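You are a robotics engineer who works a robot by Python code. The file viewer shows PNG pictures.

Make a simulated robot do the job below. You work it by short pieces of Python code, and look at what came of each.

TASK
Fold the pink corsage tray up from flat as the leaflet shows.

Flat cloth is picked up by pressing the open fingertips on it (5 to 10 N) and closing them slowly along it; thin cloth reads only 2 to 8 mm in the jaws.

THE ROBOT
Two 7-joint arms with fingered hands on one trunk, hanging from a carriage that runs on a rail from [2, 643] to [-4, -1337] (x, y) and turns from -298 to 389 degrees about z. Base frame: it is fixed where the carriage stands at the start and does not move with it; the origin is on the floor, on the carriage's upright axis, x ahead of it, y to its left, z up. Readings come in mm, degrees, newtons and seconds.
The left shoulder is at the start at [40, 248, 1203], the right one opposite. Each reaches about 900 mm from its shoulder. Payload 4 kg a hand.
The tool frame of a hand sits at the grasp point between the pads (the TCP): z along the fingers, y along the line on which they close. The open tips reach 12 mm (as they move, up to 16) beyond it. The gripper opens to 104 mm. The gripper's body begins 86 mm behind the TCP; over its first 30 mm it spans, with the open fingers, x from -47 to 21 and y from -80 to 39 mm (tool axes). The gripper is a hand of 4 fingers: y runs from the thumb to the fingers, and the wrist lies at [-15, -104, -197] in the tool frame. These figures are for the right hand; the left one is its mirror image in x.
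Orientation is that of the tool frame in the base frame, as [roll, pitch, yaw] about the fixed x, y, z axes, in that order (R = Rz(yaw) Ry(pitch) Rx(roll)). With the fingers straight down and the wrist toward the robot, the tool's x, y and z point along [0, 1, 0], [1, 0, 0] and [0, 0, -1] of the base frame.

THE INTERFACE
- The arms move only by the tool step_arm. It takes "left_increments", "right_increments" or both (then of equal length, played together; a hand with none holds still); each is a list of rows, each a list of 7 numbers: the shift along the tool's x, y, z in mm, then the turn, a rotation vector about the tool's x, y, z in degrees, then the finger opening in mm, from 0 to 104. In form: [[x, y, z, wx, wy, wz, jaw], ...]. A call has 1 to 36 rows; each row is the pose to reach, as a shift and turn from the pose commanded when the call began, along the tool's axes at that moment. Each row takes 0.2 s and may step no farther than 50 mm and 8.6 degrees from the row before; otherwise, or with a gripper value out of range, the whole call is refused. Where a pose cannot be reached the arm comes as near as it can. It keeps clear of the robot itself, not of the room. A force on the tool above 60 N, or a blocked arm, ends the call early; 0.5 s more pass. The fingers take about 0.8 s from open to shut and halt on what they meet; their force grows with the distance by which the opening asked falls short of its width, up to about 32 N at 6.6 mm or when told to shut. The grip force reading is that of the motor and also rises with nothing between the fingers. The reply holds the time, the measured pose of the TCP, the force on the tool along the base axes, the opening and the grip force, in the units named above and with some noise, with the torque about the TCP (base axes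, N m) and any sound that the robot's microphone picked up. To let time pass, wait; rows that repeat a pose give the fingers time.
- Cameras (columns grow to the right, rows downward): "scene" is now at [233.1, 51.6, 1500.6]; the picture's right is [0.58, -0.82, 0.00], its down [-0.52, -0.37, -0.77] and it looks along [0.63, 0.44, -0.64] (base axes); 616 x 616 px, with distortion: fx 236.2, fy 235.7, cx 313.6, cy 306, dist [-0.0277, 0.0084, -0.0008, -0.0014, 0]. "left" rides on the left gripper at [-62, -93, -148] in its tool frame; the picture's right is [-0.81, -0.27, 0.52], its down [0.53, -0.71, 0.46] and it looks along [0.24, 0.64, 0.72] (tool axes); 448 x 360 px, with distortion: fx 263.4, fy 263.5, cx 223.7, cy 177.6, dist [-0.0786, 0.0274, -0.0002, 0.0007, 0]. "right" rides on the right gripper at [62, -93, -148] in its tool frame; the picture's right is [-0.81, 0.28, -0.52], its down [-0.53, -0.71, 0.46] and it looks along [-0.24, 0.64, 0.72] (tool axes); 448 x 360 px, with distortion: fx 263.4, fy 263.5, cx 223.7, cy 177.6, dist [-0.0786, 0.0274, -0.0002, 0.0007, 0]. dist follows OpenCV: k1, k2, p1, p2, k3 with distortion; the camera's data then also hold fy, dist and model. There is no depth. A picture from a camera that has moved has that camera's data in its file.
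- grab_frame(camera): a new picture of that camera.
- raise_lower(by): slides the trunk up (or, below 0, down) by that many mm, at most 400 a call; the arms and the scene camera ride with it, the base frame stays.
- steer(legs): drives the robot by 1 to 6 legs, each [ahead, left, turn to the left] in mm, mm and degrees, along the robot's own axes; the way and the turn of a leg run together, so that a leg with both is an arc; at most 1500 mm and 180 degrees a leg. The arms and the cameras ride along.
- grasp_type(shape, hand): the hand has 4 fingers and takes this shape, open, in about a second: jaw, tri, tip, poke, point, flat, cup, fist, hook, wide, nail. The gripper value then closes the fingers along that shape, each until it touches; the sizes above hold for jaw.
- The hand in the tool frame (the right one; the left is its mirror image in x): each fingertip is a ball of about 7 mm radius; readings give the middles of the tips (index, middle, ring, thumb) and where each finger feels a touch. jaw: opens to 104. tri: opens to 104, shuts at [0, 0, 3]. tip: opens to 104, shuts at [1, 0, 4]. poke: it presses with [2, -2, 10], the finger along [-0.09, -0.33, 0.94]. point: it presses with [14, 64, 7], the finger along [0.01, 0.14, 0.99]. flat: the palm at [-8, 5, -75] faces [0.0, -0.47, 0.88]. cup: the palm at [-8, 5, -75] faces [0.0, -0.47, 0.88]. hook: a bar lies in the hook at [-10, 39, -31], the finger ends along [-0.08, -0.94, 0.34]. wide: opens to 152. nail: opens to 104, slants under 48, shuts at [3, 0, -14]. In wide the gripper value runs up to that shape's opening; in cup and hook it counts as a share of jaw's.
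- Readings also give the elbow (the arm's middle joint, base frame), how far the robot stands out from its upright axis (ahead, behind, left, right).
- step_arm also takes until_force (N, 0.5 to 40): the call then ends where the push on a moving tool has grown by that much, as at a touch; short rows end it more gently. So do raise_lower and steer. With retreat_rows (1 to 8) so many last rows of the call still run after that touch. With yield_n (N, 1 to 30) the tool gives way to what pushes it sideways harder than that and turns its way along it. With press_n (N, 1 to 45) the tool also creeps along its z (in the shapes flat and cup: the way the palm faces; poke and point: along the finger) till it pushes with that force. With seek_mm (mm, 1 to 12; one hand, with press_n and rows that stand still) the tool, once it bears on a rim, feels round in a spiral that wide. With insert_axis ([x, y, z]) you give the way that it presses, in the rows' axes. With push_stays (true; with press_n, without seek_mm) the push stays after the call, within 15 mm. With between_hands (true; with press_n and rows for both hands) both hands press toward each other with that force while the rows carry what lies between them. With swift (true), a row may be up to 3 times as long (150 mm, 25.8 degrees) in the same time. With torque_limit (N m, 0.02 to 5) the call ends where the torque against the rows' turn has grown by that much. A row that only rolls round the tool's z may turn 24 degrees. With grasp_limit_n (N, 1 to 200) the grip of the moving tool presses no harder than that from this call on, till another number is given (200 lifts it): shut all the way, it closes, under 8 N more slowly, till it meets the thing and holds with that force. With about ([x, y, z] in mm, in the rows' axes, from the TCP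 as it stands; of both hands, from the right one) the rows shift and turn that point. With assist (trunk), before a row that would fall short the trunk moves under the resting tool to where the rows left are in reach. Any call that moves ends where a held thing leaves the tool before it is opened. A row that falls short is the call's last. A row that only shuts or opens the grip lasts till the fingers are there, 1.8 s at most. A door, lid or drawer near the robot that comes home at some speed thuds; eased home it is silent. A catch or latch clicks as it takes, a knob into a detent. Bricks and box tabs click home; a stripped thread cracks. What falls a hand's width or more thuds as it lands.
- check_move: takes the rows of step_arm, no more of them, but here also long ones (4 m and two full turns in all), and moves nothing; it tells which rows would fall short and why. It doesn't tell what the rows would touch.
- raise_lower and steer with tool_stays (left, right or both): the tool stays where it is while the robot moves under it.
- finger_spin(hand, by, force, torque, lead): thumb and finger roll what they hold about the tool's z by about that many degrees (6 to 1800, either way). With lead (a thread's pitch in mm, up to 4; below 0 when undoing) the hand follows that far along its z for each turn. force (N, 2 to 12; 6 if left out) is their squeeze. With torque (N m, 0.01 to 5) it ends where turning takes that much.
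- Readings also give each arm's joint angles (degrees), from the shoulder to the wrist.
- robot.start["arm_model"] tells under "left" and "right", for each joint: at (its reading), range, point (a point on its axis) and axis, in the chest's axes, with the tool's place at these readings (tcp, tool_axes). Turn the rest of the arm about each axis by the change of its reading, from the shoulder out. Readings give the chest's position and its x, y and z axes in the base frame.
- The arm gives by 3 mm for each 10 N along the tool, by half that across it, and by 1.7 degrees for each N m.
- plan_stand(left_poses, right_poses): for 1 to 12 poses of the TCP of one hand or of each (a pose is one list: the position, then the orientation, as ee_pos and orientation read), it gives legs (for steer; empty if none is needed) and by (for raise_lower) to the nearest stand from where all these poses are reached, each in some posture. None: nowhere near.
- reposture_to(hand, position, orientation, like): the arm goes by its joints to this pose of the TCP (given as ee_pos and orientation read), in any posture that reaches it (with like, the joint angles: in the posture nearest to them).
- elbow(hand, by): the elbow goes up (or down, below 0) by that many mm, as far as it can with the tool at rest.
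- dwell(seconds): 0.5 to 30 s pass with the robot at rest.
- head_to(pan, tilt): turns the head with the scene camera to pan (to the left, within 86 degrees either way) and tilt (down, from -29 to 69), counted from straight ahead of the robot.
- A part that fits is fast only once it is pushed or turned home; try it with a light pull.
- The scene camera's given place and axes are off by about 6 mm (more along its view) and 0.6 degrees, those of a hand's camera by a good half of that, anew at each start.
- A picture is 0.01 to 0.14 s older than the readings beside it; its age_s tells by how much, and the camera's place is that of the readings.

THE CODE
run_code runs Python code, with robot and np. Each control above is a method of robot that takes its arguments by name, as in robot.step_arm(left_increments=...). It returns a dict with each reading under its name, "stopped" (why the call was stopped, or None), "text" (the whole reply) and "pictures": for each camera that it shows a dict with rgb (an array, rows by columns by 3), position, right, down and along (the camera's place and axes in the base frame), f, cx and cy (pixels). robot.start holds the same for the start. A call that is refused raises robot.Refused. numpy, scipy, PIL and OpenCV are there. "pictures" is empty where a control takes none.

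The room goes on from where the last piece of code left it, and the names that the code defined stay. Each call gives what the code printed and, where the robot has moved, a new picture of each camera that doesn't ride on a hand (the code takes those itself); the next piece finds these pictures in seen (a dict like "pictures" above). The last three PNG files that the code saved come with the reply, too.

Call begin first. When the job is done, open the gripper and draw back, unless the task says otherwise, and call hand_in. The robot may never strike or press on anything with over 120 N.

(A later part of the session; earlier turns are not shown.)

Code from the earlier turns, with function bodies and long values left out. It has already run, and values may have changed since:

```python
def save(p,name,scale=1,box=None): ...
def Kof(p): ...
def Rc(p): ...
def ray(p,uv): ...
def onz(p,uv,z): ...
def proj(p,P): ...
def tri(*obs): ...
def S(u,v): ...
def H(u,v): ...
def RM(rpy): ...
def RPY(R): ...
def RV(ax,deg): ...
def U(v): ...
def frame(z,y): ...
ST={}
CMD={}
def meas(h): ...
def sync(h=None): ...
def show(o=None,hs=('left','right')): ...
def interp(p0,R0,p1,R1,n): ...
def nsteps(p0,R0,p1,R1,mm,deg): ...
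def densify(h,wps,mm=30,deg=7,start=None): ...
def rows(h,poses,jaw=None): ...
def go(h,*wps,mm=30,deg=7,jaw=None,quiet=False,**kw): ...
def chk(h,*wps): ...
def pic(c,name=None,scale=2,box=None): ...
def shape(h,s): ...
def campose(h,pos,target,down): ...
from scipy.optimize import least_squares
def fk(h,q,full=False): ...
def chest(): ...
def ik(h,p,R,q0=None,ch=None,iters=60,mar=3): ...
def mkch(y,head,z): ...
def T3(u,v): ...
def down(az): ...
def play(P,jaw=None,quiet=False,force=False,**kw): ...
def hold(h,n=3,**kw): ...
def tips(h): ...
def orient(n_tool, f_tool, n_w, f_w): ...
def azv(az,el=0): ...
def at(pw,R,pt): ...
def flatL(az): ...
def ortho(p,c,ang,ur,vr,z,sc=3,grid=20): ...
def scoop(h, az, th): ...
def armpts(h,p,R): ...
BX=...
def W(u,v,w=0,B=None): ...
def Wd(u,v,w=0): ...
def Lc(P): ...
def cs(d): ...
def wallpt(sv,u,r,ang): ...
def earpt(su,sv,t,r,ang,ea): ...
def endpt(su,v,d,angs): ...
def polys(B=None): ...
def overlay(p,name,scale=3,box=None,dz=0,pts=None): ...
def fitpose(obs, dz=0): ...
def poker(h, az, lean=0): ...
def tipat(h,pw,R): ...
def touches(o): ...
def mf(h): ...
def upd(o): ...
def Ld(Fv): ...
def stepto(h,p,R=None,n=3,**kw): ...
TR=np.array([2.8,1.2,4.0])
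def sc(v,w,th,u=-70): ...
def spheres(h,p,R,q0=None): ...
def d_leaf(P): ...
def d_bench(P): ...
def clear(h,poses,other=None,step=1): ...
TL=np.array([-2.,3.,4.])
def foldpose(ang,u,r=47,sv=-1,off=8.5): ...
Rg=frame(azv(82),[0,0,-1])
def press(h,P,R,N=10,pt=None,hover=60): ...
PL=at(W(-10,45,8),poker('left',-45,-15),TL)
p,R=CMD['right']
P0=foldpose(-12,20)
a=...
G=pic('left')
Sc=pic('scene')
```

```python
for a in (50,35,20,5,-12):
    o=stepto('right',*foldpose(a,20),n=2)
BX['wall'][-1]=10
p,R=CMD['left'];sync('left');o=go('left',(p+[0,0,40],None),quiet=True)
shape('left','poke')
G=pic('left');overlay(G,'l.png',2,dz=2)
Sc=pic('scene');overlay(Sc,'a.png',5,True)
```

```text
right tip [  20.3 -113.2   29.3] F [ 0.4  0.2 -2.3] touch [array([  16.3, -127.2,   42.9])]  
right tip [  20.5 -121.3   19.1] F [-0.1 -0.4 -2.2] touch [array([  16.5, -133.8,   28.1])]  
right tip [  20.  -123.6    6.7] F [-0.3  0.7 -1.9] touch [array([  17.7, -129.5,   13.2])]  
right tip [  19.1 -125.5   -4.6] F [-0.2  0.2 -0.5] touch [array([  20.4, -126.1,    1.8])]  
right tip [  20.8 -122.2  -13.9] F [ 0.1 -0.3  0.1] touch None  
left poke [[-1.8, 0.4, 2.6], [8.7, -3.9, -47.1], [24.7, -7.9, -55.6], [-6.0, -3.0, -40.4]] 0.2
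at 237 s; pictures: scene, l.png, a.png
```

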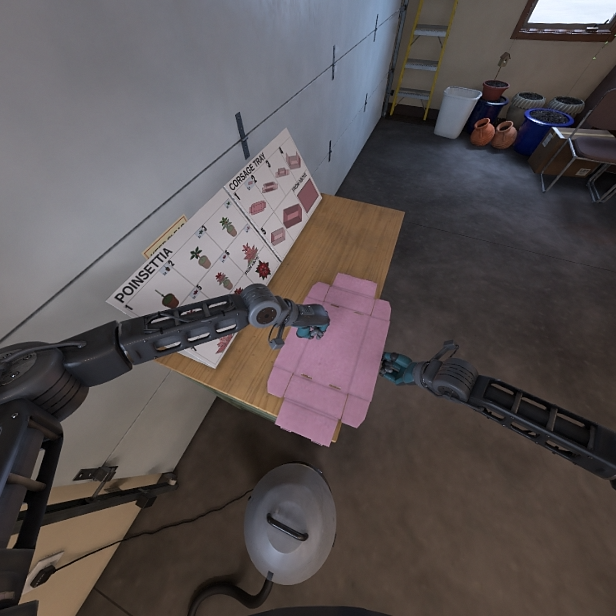

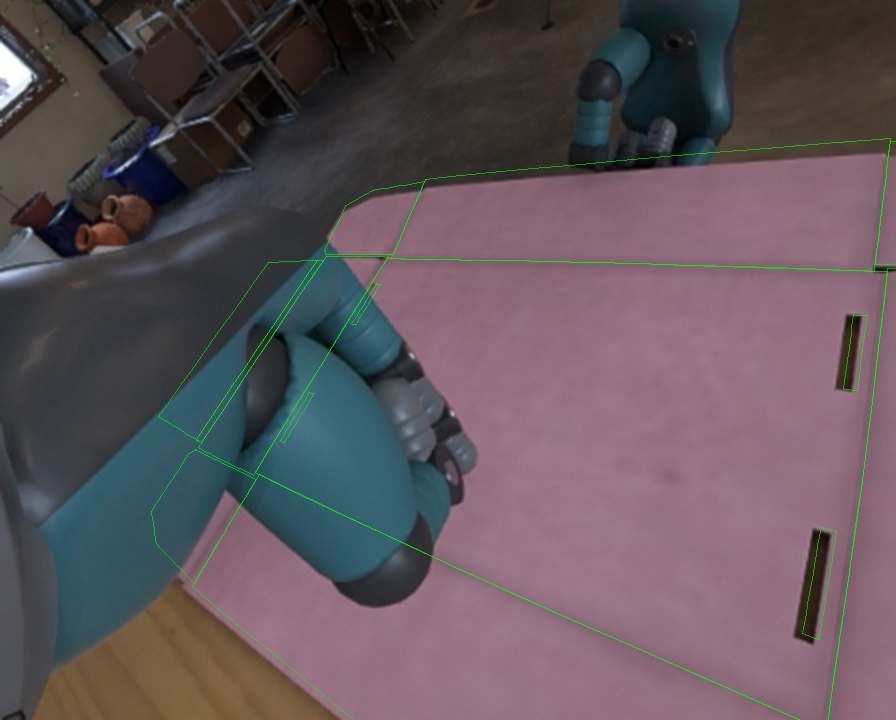

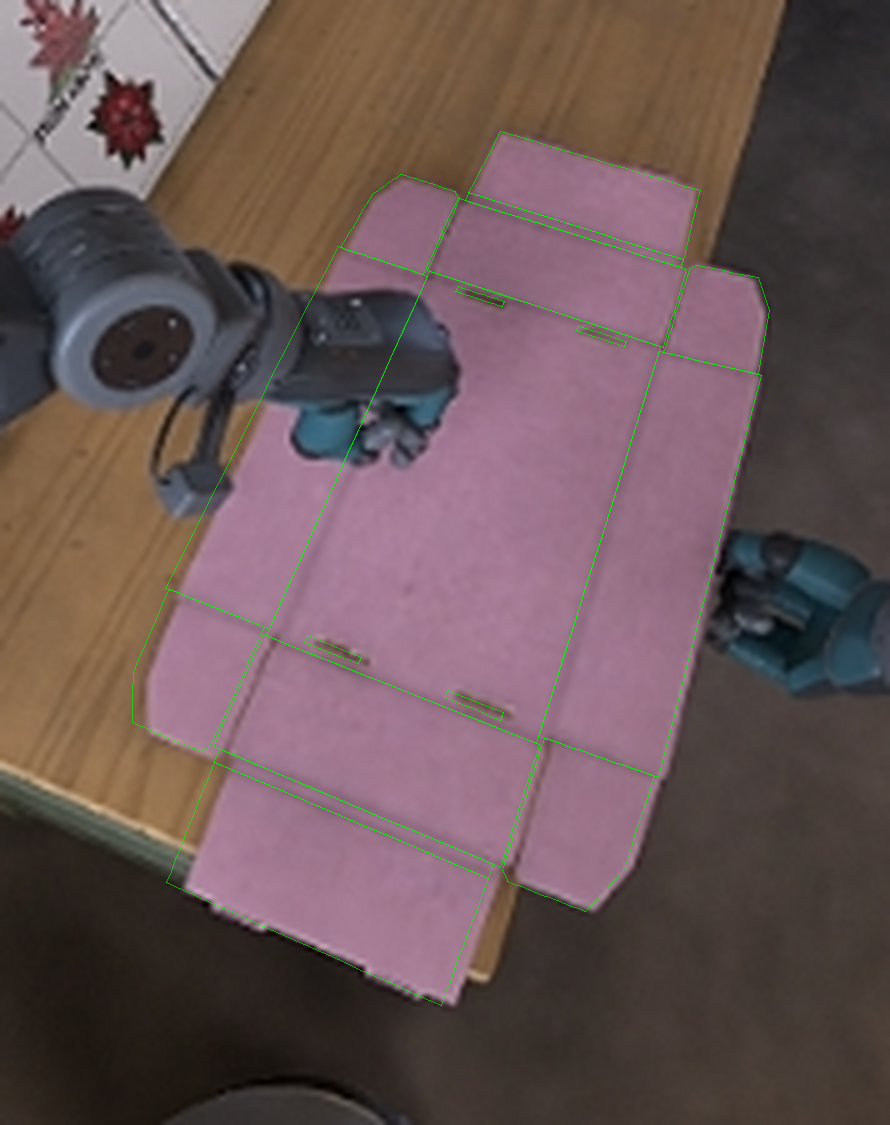

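```python
def foldpose(ang,u,r=50,sv=-1,off=8.5):
    c,s_=cs(ang);q=wallpt(sv,u,r,ang)-off*np.array([0,-sv*s_,c])
    th=np.interp(ang,[0,60,90,140],[-8,-5,15,50])
    return at(W(*q),scoop('right',BX['a']+85,th),TR)
Rl=poker('left',-45,2)
PL=at(W(-50,-8,8),Rl,TL)
clear('left',[PL]);clear('right',[foldpose(a,55) for a in range(-20,141,10)],PL)
press('left',W(-50,-8,0),Rl,14,TL,40);print(ST['left_fingertips'][0])
sync('right');go('right',foldpose(-12,55),quiet=True);sync('right')
for a in (5,15,30,45,60,75,90):
    o=stepto('right',*foldpose(a,55),n=2)
    if o['stopped'] or np.linalg.norm(mf('right'))>8: break
show()
BX['wall'][-1]=a
G=pic('left');overlay(G,'l.png',2,dz=2)
Sc=pic('scene');overlay(Sc,'a.png',5,True)
```

```text
left {'leaf': (97, 'fore', 0), 'bench': (49, 'thumb', 0), 'wall': (144, 'upper', 0), 'arm': (123, 'tip/tip', 0), 'ik': (0, '', 0)} q [ 67.  39. -99. 104.  75. -14.  -3.]
right {'leaf': (328, 'tip', 16), 'bench': (79, 'palm', 9), 'wall': (544, 'fore', 16), 'arm': (63, 'palm/palm', 16), 'ik': (0, '', 16)} q [  70.   27.  -82.   88. -113.  104.   -1.]
left holds at [-50.4  -4.7   8.7] F [-2.5  0.9 11.6]
[-1.4, 0.0, 3.1]
right tip [  56.3 -128.3   -2.9] F [ 0.  -0.1 -1. ] touch [array([  55.6, -127.7,    3.5])]  
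right tip [  55.7 -128.6    4. ] F [ 0.3  0.2 -3.5] touch [array([  54.8, -128.1,    8. ])]  
right tip [  55.9 -125.9   15.9] F [ 1.4 -0.9 -6.1] touch [array([  55.1, -124. ,   19.3])]  
right tip [  55.8 -121.7   38.8] F [ 1.5 -1.9 -5.6] touch [array([  56.1, -117.2,   42.2])]  
right tip [  57.3 -112.1   45.7] F [ 1.5 -3.4 -4. ] touch [array([  57.5, -108.5,   48.7])]  
right tip [  57.9 -102.1   54.9] F [ 2.2 -3.6 -2.6] touch [array([ 57.7, -96.5,  57.2])]  
right tip [ 55.5 -88.   61. ] F [ 0.4 -4.2 -1.5] touch [array([ 54.3, -82.6,  58. ])]  
left [452.7, 327.5, 860.6] [157.9, 4.8, 43.1] F [-0.2, 4.1, 14.1] w 0.2 g 0.1 el [108.6, 694.6, 1121.4]
right [552.9, 237.5, 907.8] [-123.8, -3.2, -9.0] F [1.5, -4.5, -3.0] w 0.0 g 0.0 el [390.7, -193.2, 1115.5]
at 253 s; pictures: scene, l.png, a.png
```

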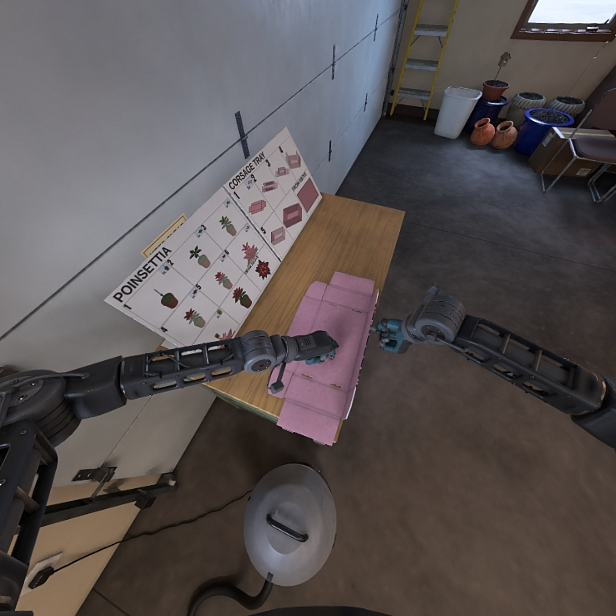

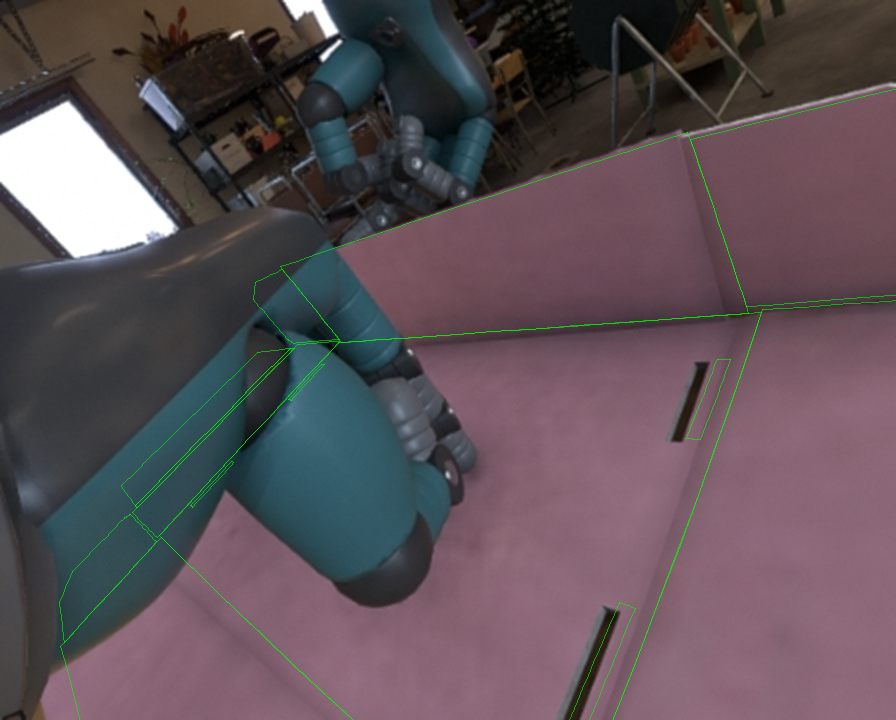

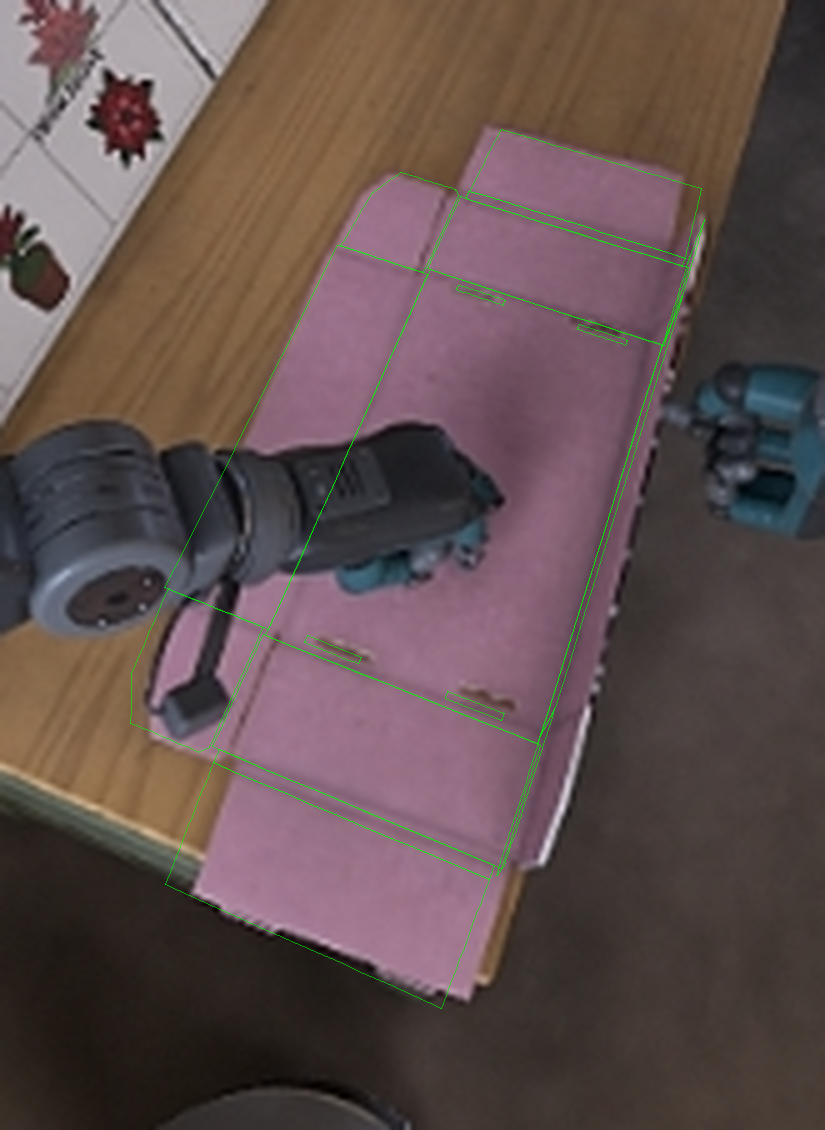

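```python
for a in (75,60,45):
    o=stepto('right',*foldpose(a,55,r=45),n=2)
p,R=CMD['right'];stepto('right',p+Wd(0,-20,-5))
print(ST['right_fingertips'][0])
G=pic('left');overlay(G,'l.png',3,dz=2)
Sc=pic('scene');bx=overlay(Sc,'a.png',5,True);print(bx)
```

```text
right tip [ 57.2 -99.7  55.3] F [-0.4 -1.9 -1.2] touch [array([ 55.8, -94.4,  55.8])]  
right tip [  57.3 -109.6   43.6] F [-0.2 -0.7 -0.6] touch [array([  56.9, -104.9,   46.2])]  
right tip [  56.5 -115.1   28.6] F [ 0.3 -0.3 -0.4] touch None  
right tip [  53.5 -135.5   22.5] F [ 0.  -0.2  0.1] touch None  
[1.6, 1.3, 2.3]
(238, 246, 403, 472)
at 260 s; pictures: scene, l.png, a.png
```

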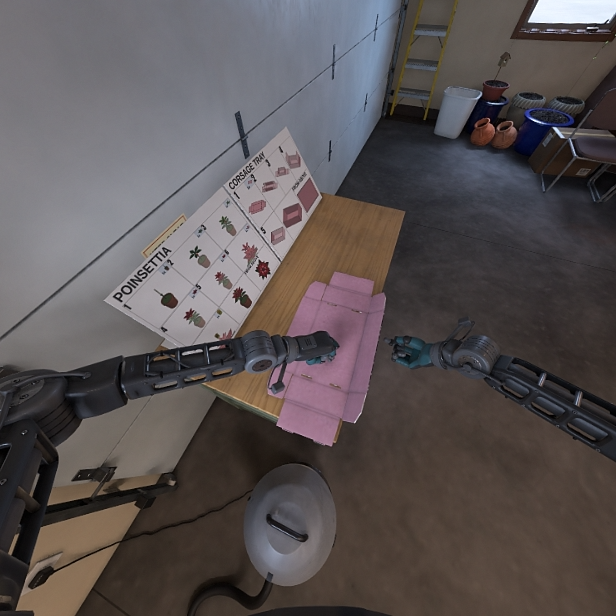

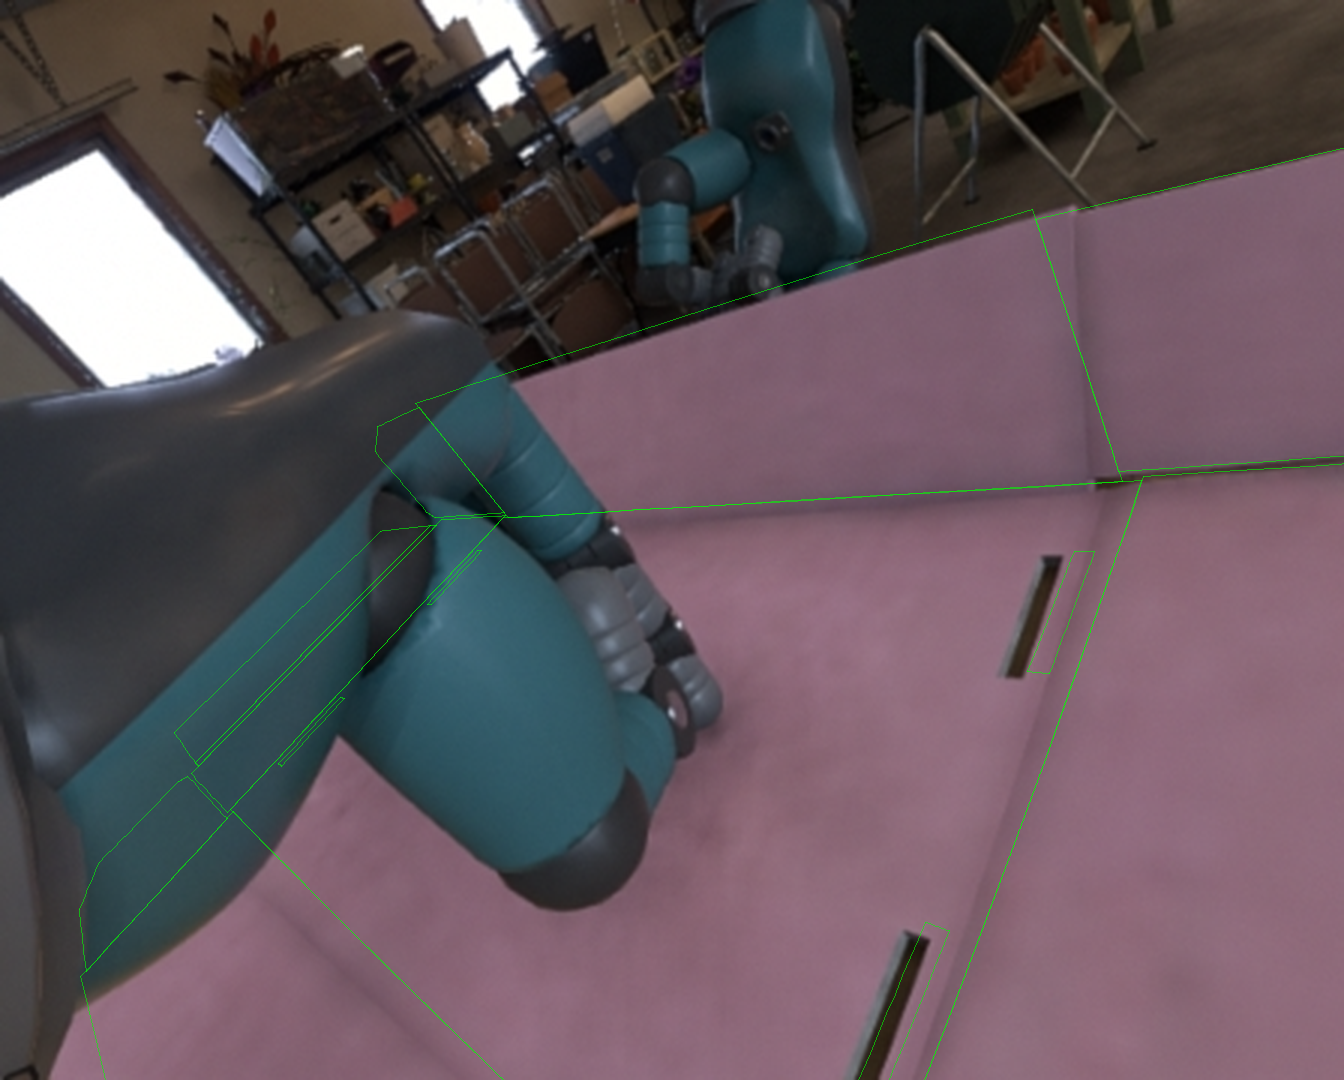

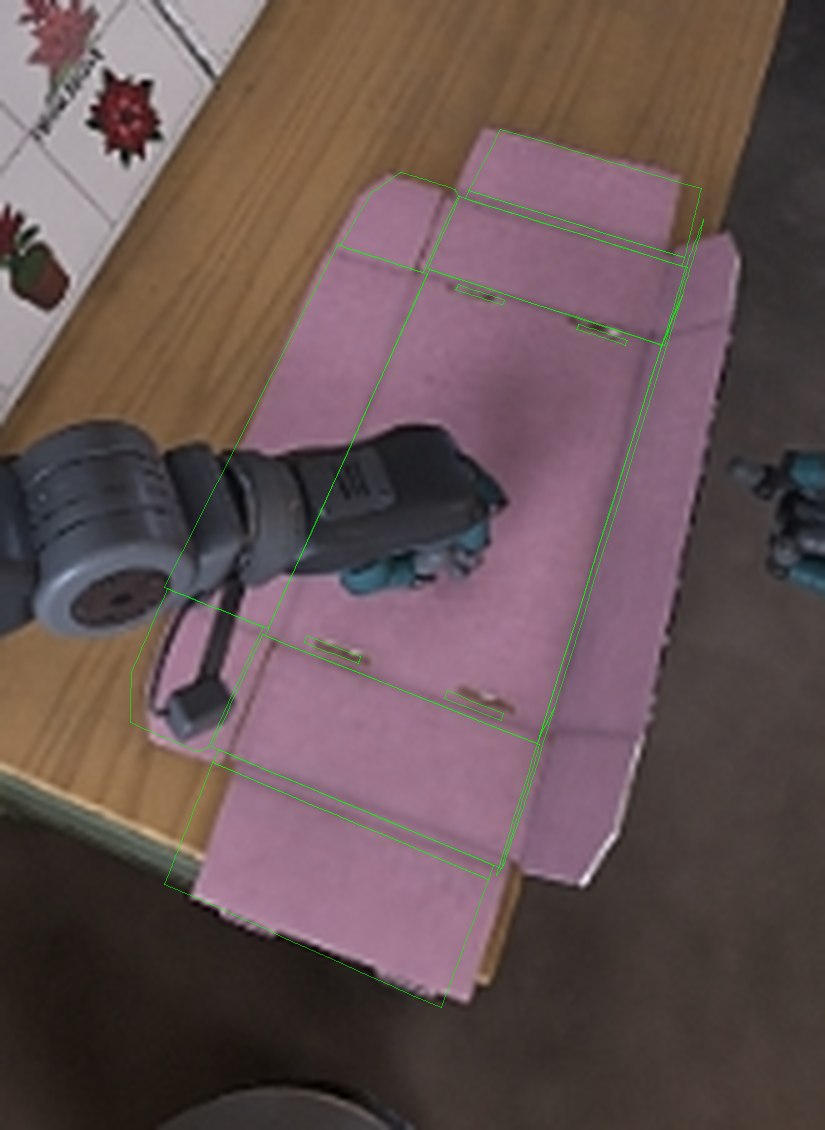

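```python
import copy
def getp(B,k):
    if k=='x':return B['c'][0]
    if k=='y':return B['c'][1]
    if k=='a':return B['a']
    if k[0]=='w':return B['wall'][k[1]]
    if k[0]=='e':return B['ear'][k[1],k[2]]
    if k[0]=='n':return B['end'][k[1]][k[2]]
def setp(B,k,x):
    if k=='x':B['c'][0]=x
    elif k=='y':B['c'][1]=x
    elif k=='a':B['a']=x
    elif k[0]=='w':B['wall'][k[1]]=x
    elif k[0]=='e':B['ear'][k[1],k[2]]=x
    elif k[0]=='n':B['end'][k[1]][k[2]]=x
def lp(B,q):
    if q[0]=='w': return wallpt(q[1],q[2],q[3],B['wall'][q[1]])   # ('w',sv,u,r)
    if q[0]=='e': return earpt(q[1],q[2],q[3],q[4],B['wall'][q[2]],B['ear'][q[1],q[2]]) # ('e',su,sv,t,r)
    if q[0]=='n': return endpt(q[1],q[2],q[3],B['end'][q[1]]) # ('n',su,v,d)
    return np.array(q,float)
def fit(obs,keys=('x','y','a')):
    BX['c']=np.array(BX['c'],float)
    def f(x):
        B=copy.deepcopy(BX);r=[]
        for k,v in zip(keys,x): setp(B,k,v)
        for p,uv,q in obs:
            o,d=ray(p,uv);v=W(*lp(B,q),B=B)+[0,0,2 if p['f']>250 else 0]-o;r+=list(v-d*(v@d))
        return r
    s_=least_squares(f,[getp(BX,k) for k in keys])
    for k,v in zip(keys,s_.x): setp(BX,k,float(v))
    print({k:round(float(v),1) for k,v in zip(keys,s_.x)},'res',np.linalg.norm(s_.fun.reshape(-1,3),axis=1))
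def TB(bx,sc_): return lambda u,v:((u+.5)/sc_-.5+bx[0],(v+.5)/sc_-.5+bx[1])
t=TB(bx,5)
fit([(G,T3(1053,556),(-124,-57,0)),(G,T3(1011,677),(-124,-25,0)),(G,T3(917,934),(-124,25,0)),(G,T3(1073,207),('w',-1,-126.5,64)),
     (Sc,t(484,128),(262.5,73,0)),(Sc,t(681,177),(262.5,-73,0)),(Sc,t(192,895),(-262.5,73,0)),(Sc,t(470,1000),(-262.5,-73,0)),(Sc,t(728,322),('w',-1,126.5,64))],('x','y','a',('w',-1)))
clear('right',[foldpose(a,25,r=46) for a in range(40,131,10)])
sync('right');go('right',foldpose(35,25,r=46),quiet=True);sync('right')
for a in (55,70,85,100,110,120,128):
    o=stepto('right',*foldpose(a,25,r=46),n=2)
    if o['stopped'] or np.linalg.norm(mf('right'))>9: break
show()
BX['wall'][-1]=a
G=pic('left');overlay(G,'l.png',3,dz=2)
Sc=pic('scene');bx=overlay(Sc,'a.png',5,True)
```

```text
{'x': 502.3, 'y': 331.7, 'a': 3.2, ('w', -1): 46.7} res [3.1 3.6 4.7 2.  4.9 1.3 5.8 3.2 4.8]
right {'leaf': (335, 'tip', 9), 'bench': (73, 'palm', 2), 'wall': (578, 'fore', 9), 'arm': (60, 'tip/palm', 9), 'ik': (0, '', 9)} q [  66.   33.  -77.   99. -115.  101.   -1.]
right tip [  23.7 -114.7   33.8] F [-0.1 -0.5 -0.3] touch [array([  23.8, -109.4,   38.2])]  
right tip [  25.6 -103.9   41.1] F [-0.6 -2.7 -0.6] touch [array([ 26.2, -98. ,  43. ])]  
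right tip [ 27.1 -94.6  45.7] F [-0.2 -3.6 -1.4] touch [array([ 27.8, -88.8,  46.6])]  
right tip [ 25.4 -83.5  48.3] F [-0.7 -4.8  0.7] touch [array([ 25.3, -77.9,  48.8])]  
right tip [ 26.9 -70.6  47.9] F [-0.9 -4.9  1.2] touch [array([ 26.7, -67.4,  48. ])]  
right tip [ 27.3 -62.8  46.2] F [-0.8 -4.7  3.1] touch [array([ 27.2, -58.5,  45.2])]  
right tip [ 26.7 -59.6  43.6] F [-0.6 -3.9  3.5] touch [array([ 26.1, -55.3,  41.8])]  
left [453.7, 326.3, 862.0] [158.1, 4.8, 43.1] F [0.5, 1.4, 15.3] w 0.2 g 0.0 el [110.7, 691.9, 1121.6]
right [530.3, 273.8, 898.8] [-150.5, -4.8, -4.5] F [-0.6, -4.5, 3.8] w 0.0 g 0.1 el [434.3, -75.4, 1120.2]
at 270 s; pictures: scene, l.png, a.png
```

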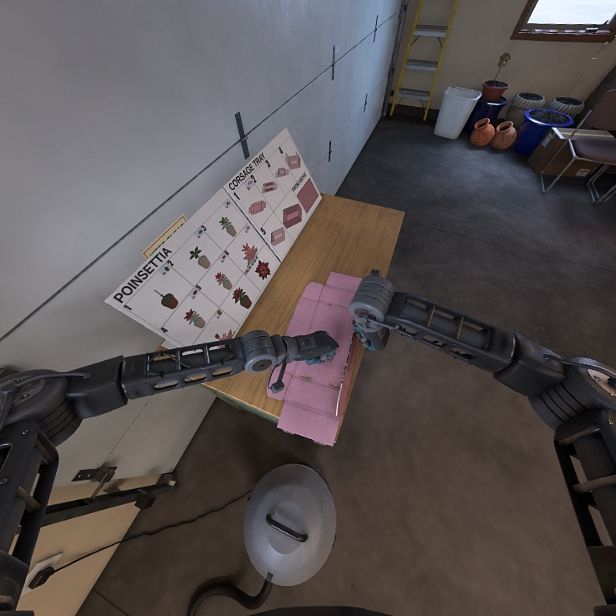

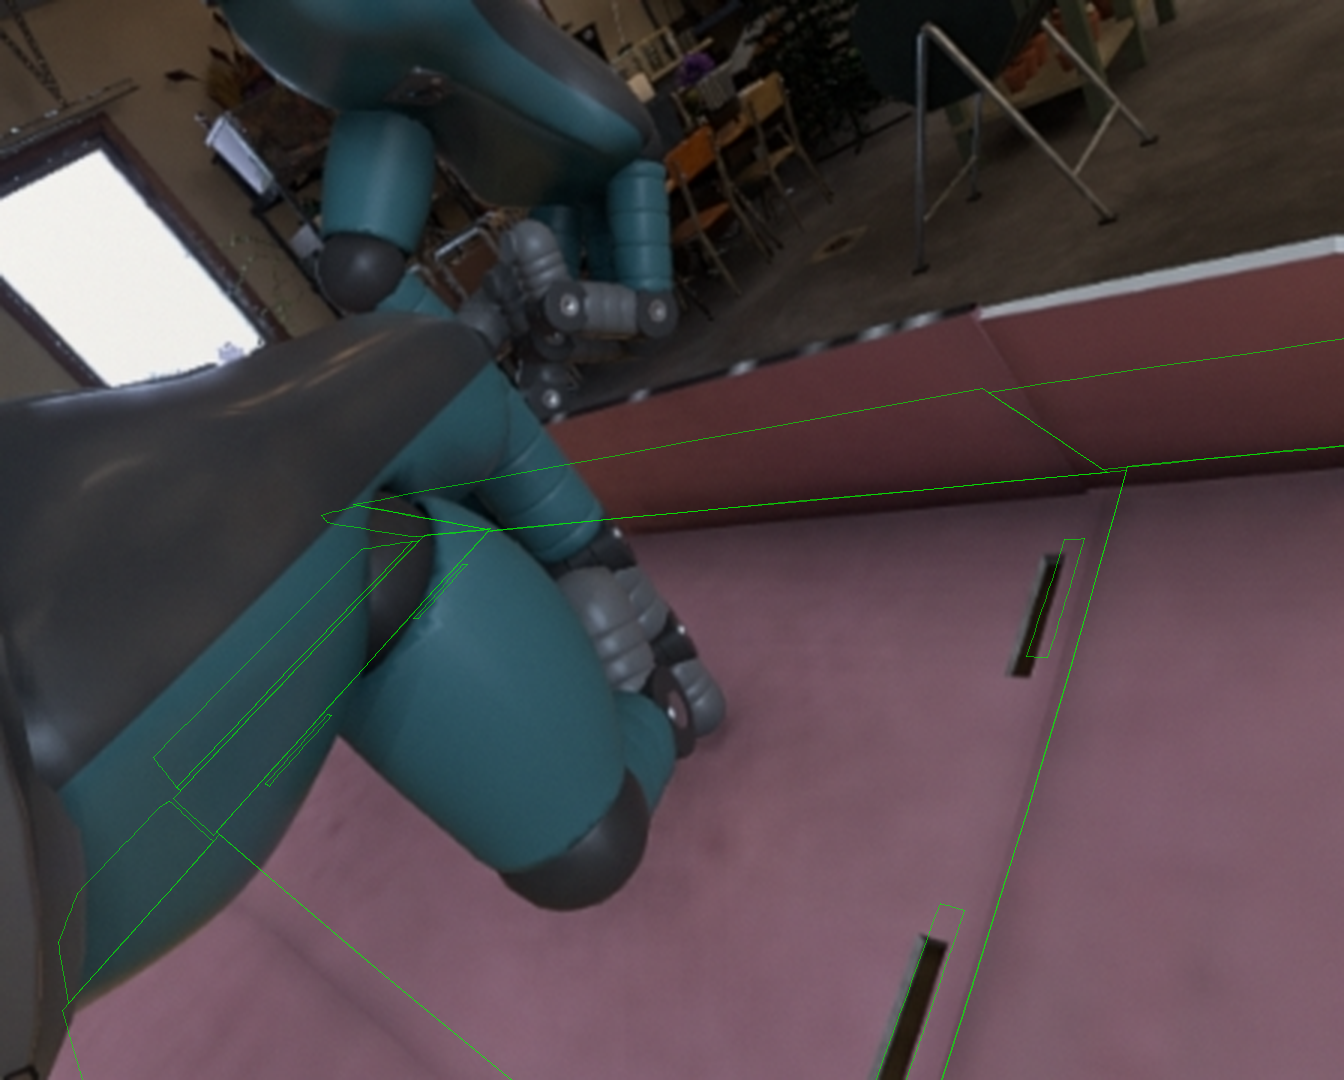

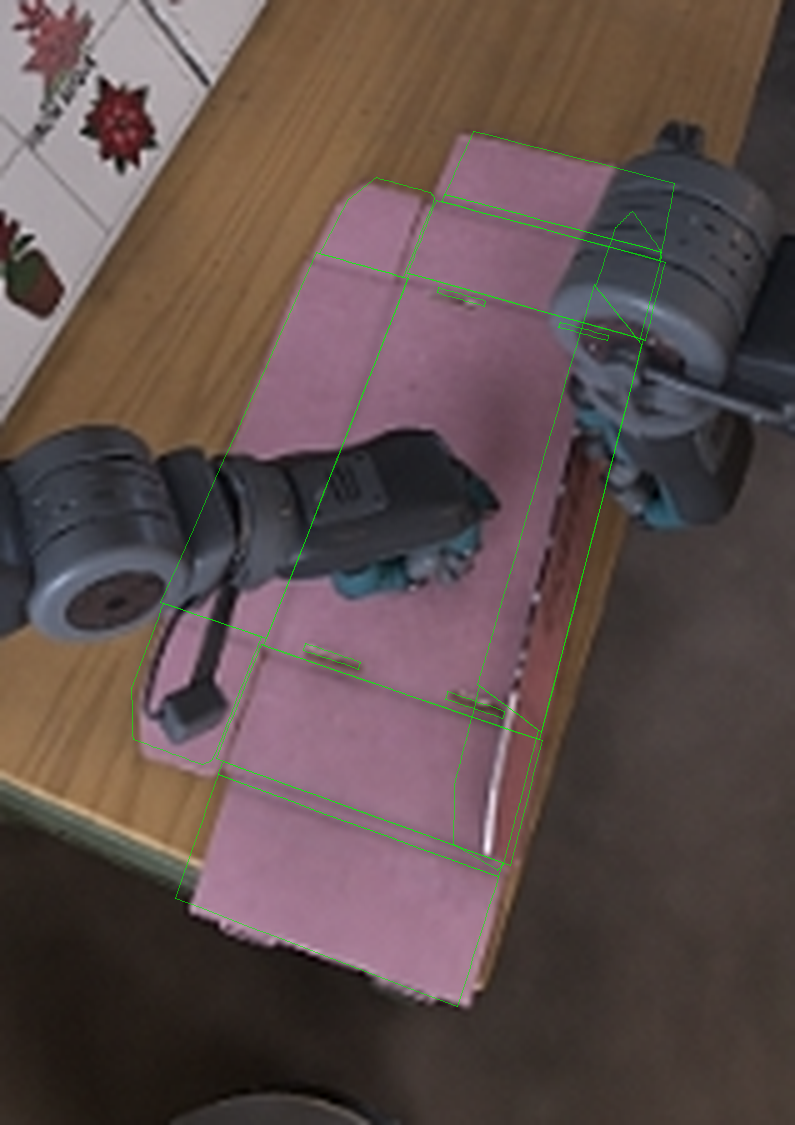

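```python
BX0=copy.deepcopy(BX)
t=TB(bx,5)
fit([(G,T3(1055,555),(-124,-57,0)),(G,T3(1019,676),(-124,-25,0)),(G,T3(934,938),(-124,25,0)),(G,T3(975,311),('w',-1,-126.5,64)),(Sc,t(462,133),(262.5,73,0)),(Sc,t(190,905),(-262.5,73,0)),(Sc,t(468,1005),(-262.5,-73,0))],('x','y','a',('w',-1)))
BX1=copy.deepcopy(BX);BX.update(BX0)
for a in (134,140):
    o=stepto('right',*foldpose(a,25,r=46),n=4)
for a in (120,105,95,85,70):
    o=stepto('right',*foldpose(a,25,r=46),n=2)
p,R=CMD['right'];stepto('right',p+Wd(0,-30,0))
BX.update(BX1);BX['wall'][-1]=90
G=pic('left');overlay(G,'l.png',3,dz=2)
Sc=pic('scene');bx=overlay(Sc,'a.png',5,True)
```

```text
{'x': 503.2, 'y': 335.4, 'a': 4.7, ('w', -1): 114.4} res [3.2 3.6 4.8 0.3 4.2 5.1 2.1]
right tip [ 27.5 -53.8  42.2] F [-0.1 -4.8  2.2] touch [array([ 28. , -50.2,  41.4])]  
right tip [ 27.  -50.8  41.5] F [ 0.8 -3.5  3.5] touch [array([ 26.6, -46.1,  38.3])]  
right tip [ 24.8 -66.4  42.5] F [ 0.5 -2.2  0.2] touch [array([ 24.8, -60.8,  41.5])]  
right tip [ 25.9 -76.5  45.7] F [ 0.6 -0.3 -0.1] touch None  
right tip [ 26.7 -84.1  45.4] F [-0.1 -0.   0.3] touch None  
right tip [ 27.  -92.4  45.5] F [ 0.   0.3 -0.1] touch None  
right tip [  27.4 -104.3   41.2] F [ 0.5 -0.1 -0.4] touch None  
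right tip [  26.6 -134.8   41. ] F [-0.2 -0.1  0.1] touch None
at 282 s; pictures: scene, l.png, a.png
```

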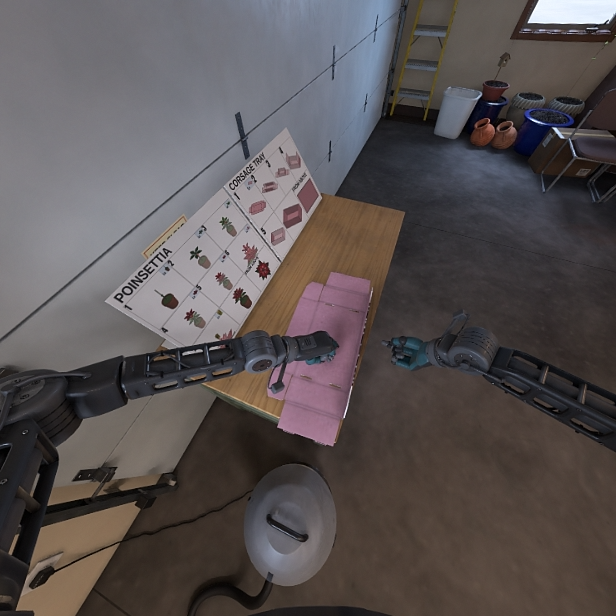

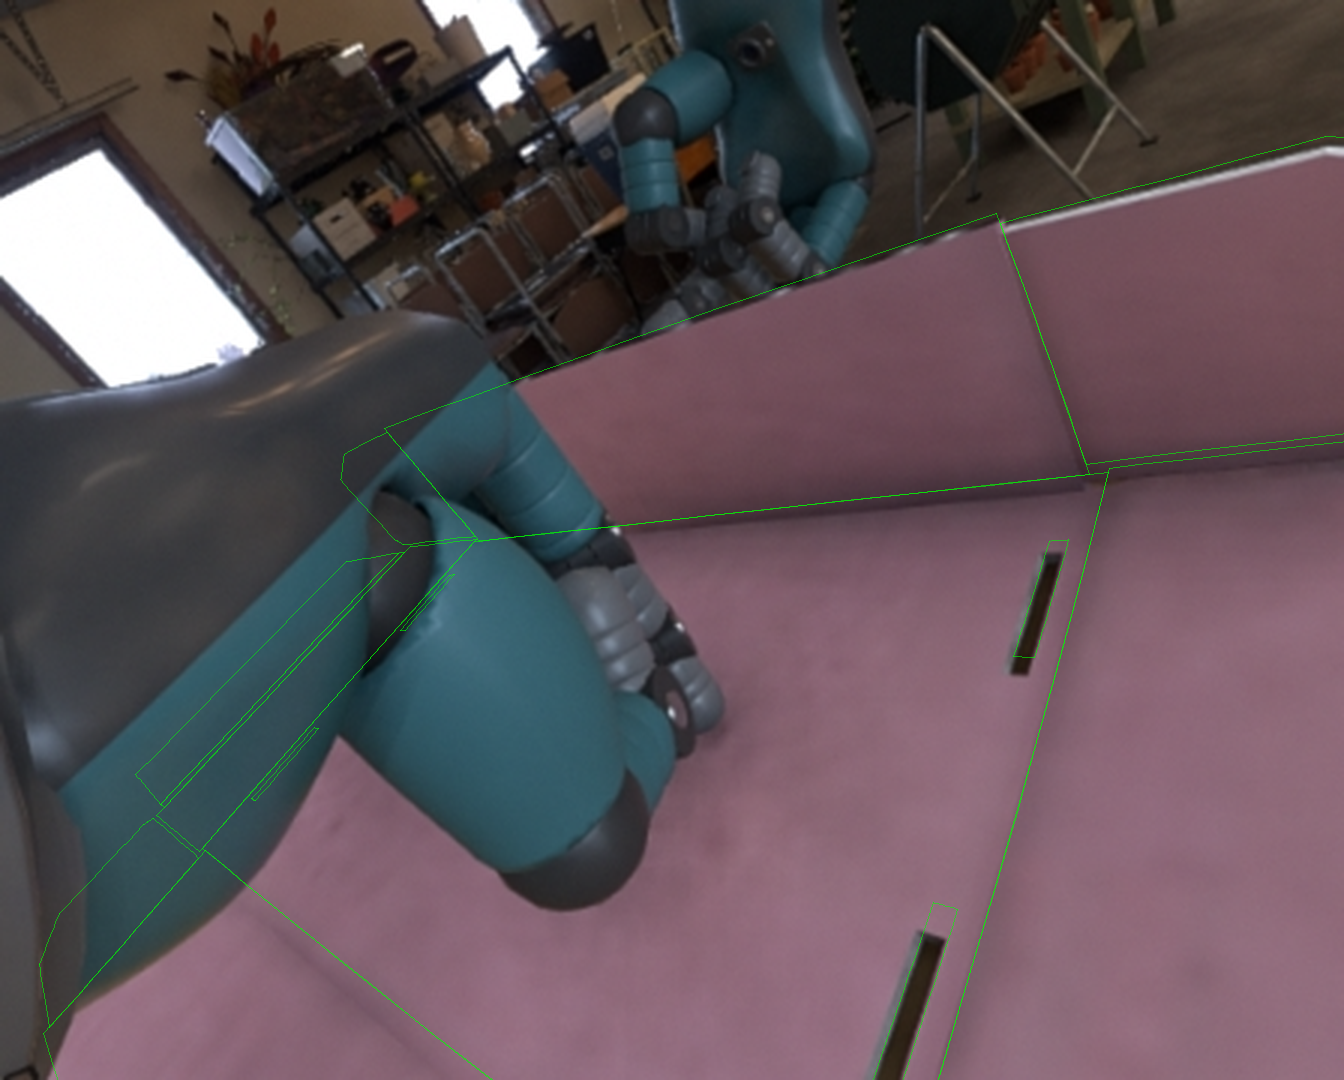

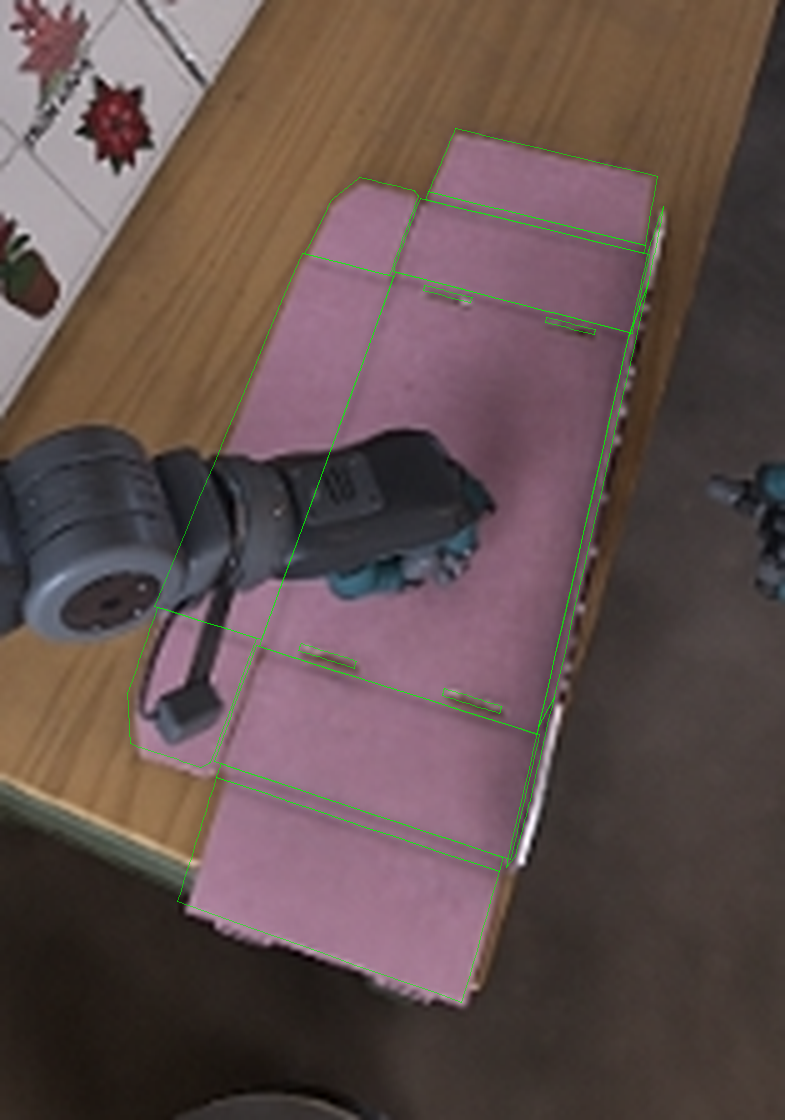

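```python
p,R=CMD['left'];sync('left');o=go('left',(p+[0,0,100],None),quiet=True);sync()
c0=np.array(BX['c']);a0=BX['a']
def turnposes(a_from,a_to,cf,ct,loc,azl,n=12,dip=0,lift=0):
    out=[]
    for t in np.linspace(0,1,n+1):
        B=dict(BX,c=np.array(cf)+(np.array(ct)-cf)*t+[0,-dip*np.sin(np.pi*t)],a=a_from+(a_to-a_from)*t)
        out.append((W(*loc,B=B)+[0,0,lift],down(B['a']+azl)))
    return out
far=(np.array([300,-300,1200.]),down(0));farL=(np.array([300,600,1300.]),down(0))
for h,oth in (('left',far),('right',farL)):
    for azl,sg in ((90,-1),(-90,1),(-90,-1)):
        print(h,azl,sg)
        ps=turnposes(a0,sg*180,c0,[500,328],(0,-78.5,45),azl)
        q=None;s_=''
        for p,R in ps:
            q,e,pts=ik(h,p,R,q);s_+='%d '%e
        print(s_,q)
```

```text
left 90 -1
3 0 0 0 0 0 0 0 0 0 0 0 0  [  84.4   21.7 -103.1   69.7  128.1  -61.3  -78.2]
left -90 1
0 0 0 0 0 0 0 0 0 0 0 0 0  [  90.     1.9 -111.6   75.9   73.   -98.7  143.5]
left -90 -1
0 0 0 0 0 0 0 0 0 19 151 107 111  [ 126.5  -18.4 -144.    99.1   90.8  -51.9 -169. ]
right 90 -1
0 0 0 28 74 117 154 191 229 268 308 348 0  [  85.   -15.2 -112.3   39.2   94.2 -108.9  165.1]
right -90 1
0 0 0 0 0 0 0 0 0 0 0 0 64  [ 111.2   20.4 -137.4   93.8  -85.    14.  -169. ]
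right -90 -1
0 0 0 0 0 0 0 0 0 0 0 0 0  [  65.2   28.1  -77.9   89.7 -105.1   53.2  169. ]
at 283 s; pictures: scene
```

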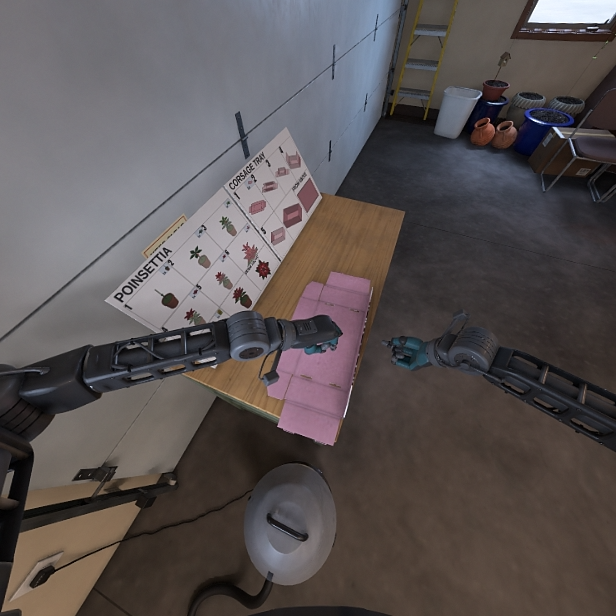

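```python
p,R=CMD['right'];o=go('right',([560,20,980],None),quiet=True)
shape('left','jaw');sync()
ps=turnposes(a0,180,c0,[500,327],(0,-79,47),-90,n=36,dip=14)
clear('left',ps,step=3)
o=go('left',(ps[0][0]+[0,0,70],ps[0][1]),jaw=50,quiet=True);sync()
o=go('left',ps[0],mm=8,until_force=3)
print(robot.check_move(left_increments=rows('left',ps[1:],0))['text'])
G=pic('left');overlay(G,'l.png',2,dz=2)
```

```text
left jaw [[-4.8, 50.9, 5.5], [10.9, 56.9, 2.9], [27.9, 51.8, 2.9], [-0.1, -55.9, 2.3]] 94.2
left {'leaf': (131, 'upper', 0), 'bench': (98, 'palm', 36), 'wall': (266, 'upper', 6), 'arm': (186, 'tip/tip', 0), 'ik': (0, '', 36)} q [  92.    1. -114.   76.   76.  -97.  144.]
left [510.6, 255.9, 898.6] [180.0, -0.1, 4.3] F [0.6, -0.4, -0.9] w 49.4 g 0.1 el [232.7, 564.1, 1150.5]
every row is in reach
left fingertips at the last pose, as now bent (base frame): [[507.0, 437.0, 895.0], [490.0, 438.0, 895.0], [474.0, 438.0, 898.0], [501.0, 372.0, 896.0]]
at 292 s; pictures: scene, l.png
```

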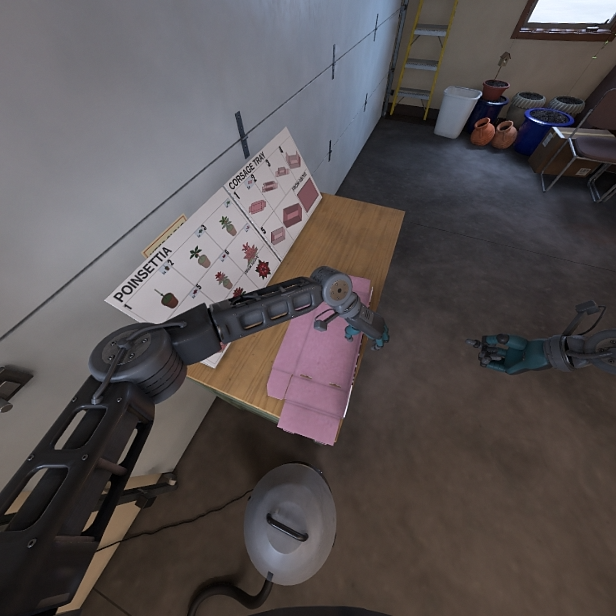

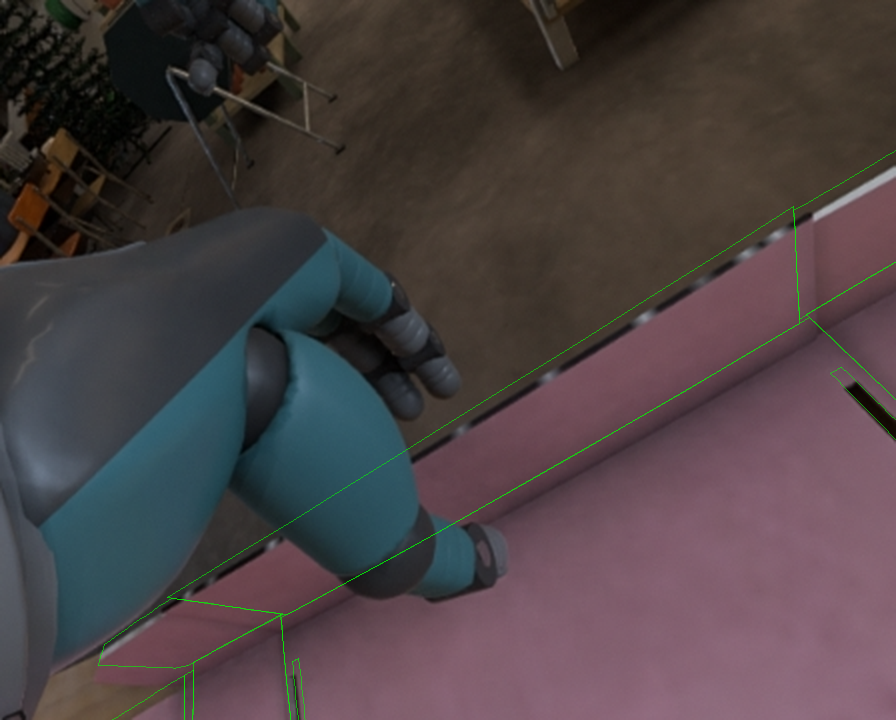

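```python
o=play({'left':[ps[0]]*2},{'left':0},force=True,grasp_limit_n=15)
ps=turnposes(a0,180,c0,[500,327],(0,-79,47),-90,n=48,dip=14,lift=1.5)
o=play({'left':ps[1:25]},until_force=8)
BX['a']=a0+(180-a0)/2;BX['c']=(c0+[500,327])/2+[0,-14]
Sc=pic('scene');bx=overlay(Sc,'a.png',4,True)
```

```text
left [510.5, 255.8, 898.4] [180.0, -0.1, 4.3] F [0.1, -0.4, 0.3] w 0.0 g 14.4 el [232.7, 564.1, 1150.5]
  > left_touch: [[-5.5, 1.7, 3.2], [9.9, 0.2, 2.9], [26.7, -2.4, -0.9], [0.3, -2.6, 3.4]]
left [579.8, 320.1, 900.3] [180.0, 0.0, 92.0] F [0.3, -0.5, -1.4] w 0.0 g 14.6 el [243.1, 570.6, 1213.8]
  > left_touch: [[-6.9, 0.2, 3.2], [11.3, -1.1, 1.7], [26.3, -3.2, -1.0], [0.5, -2.3, 2.8]]
at 300 s; pictures: scene, a.png
```

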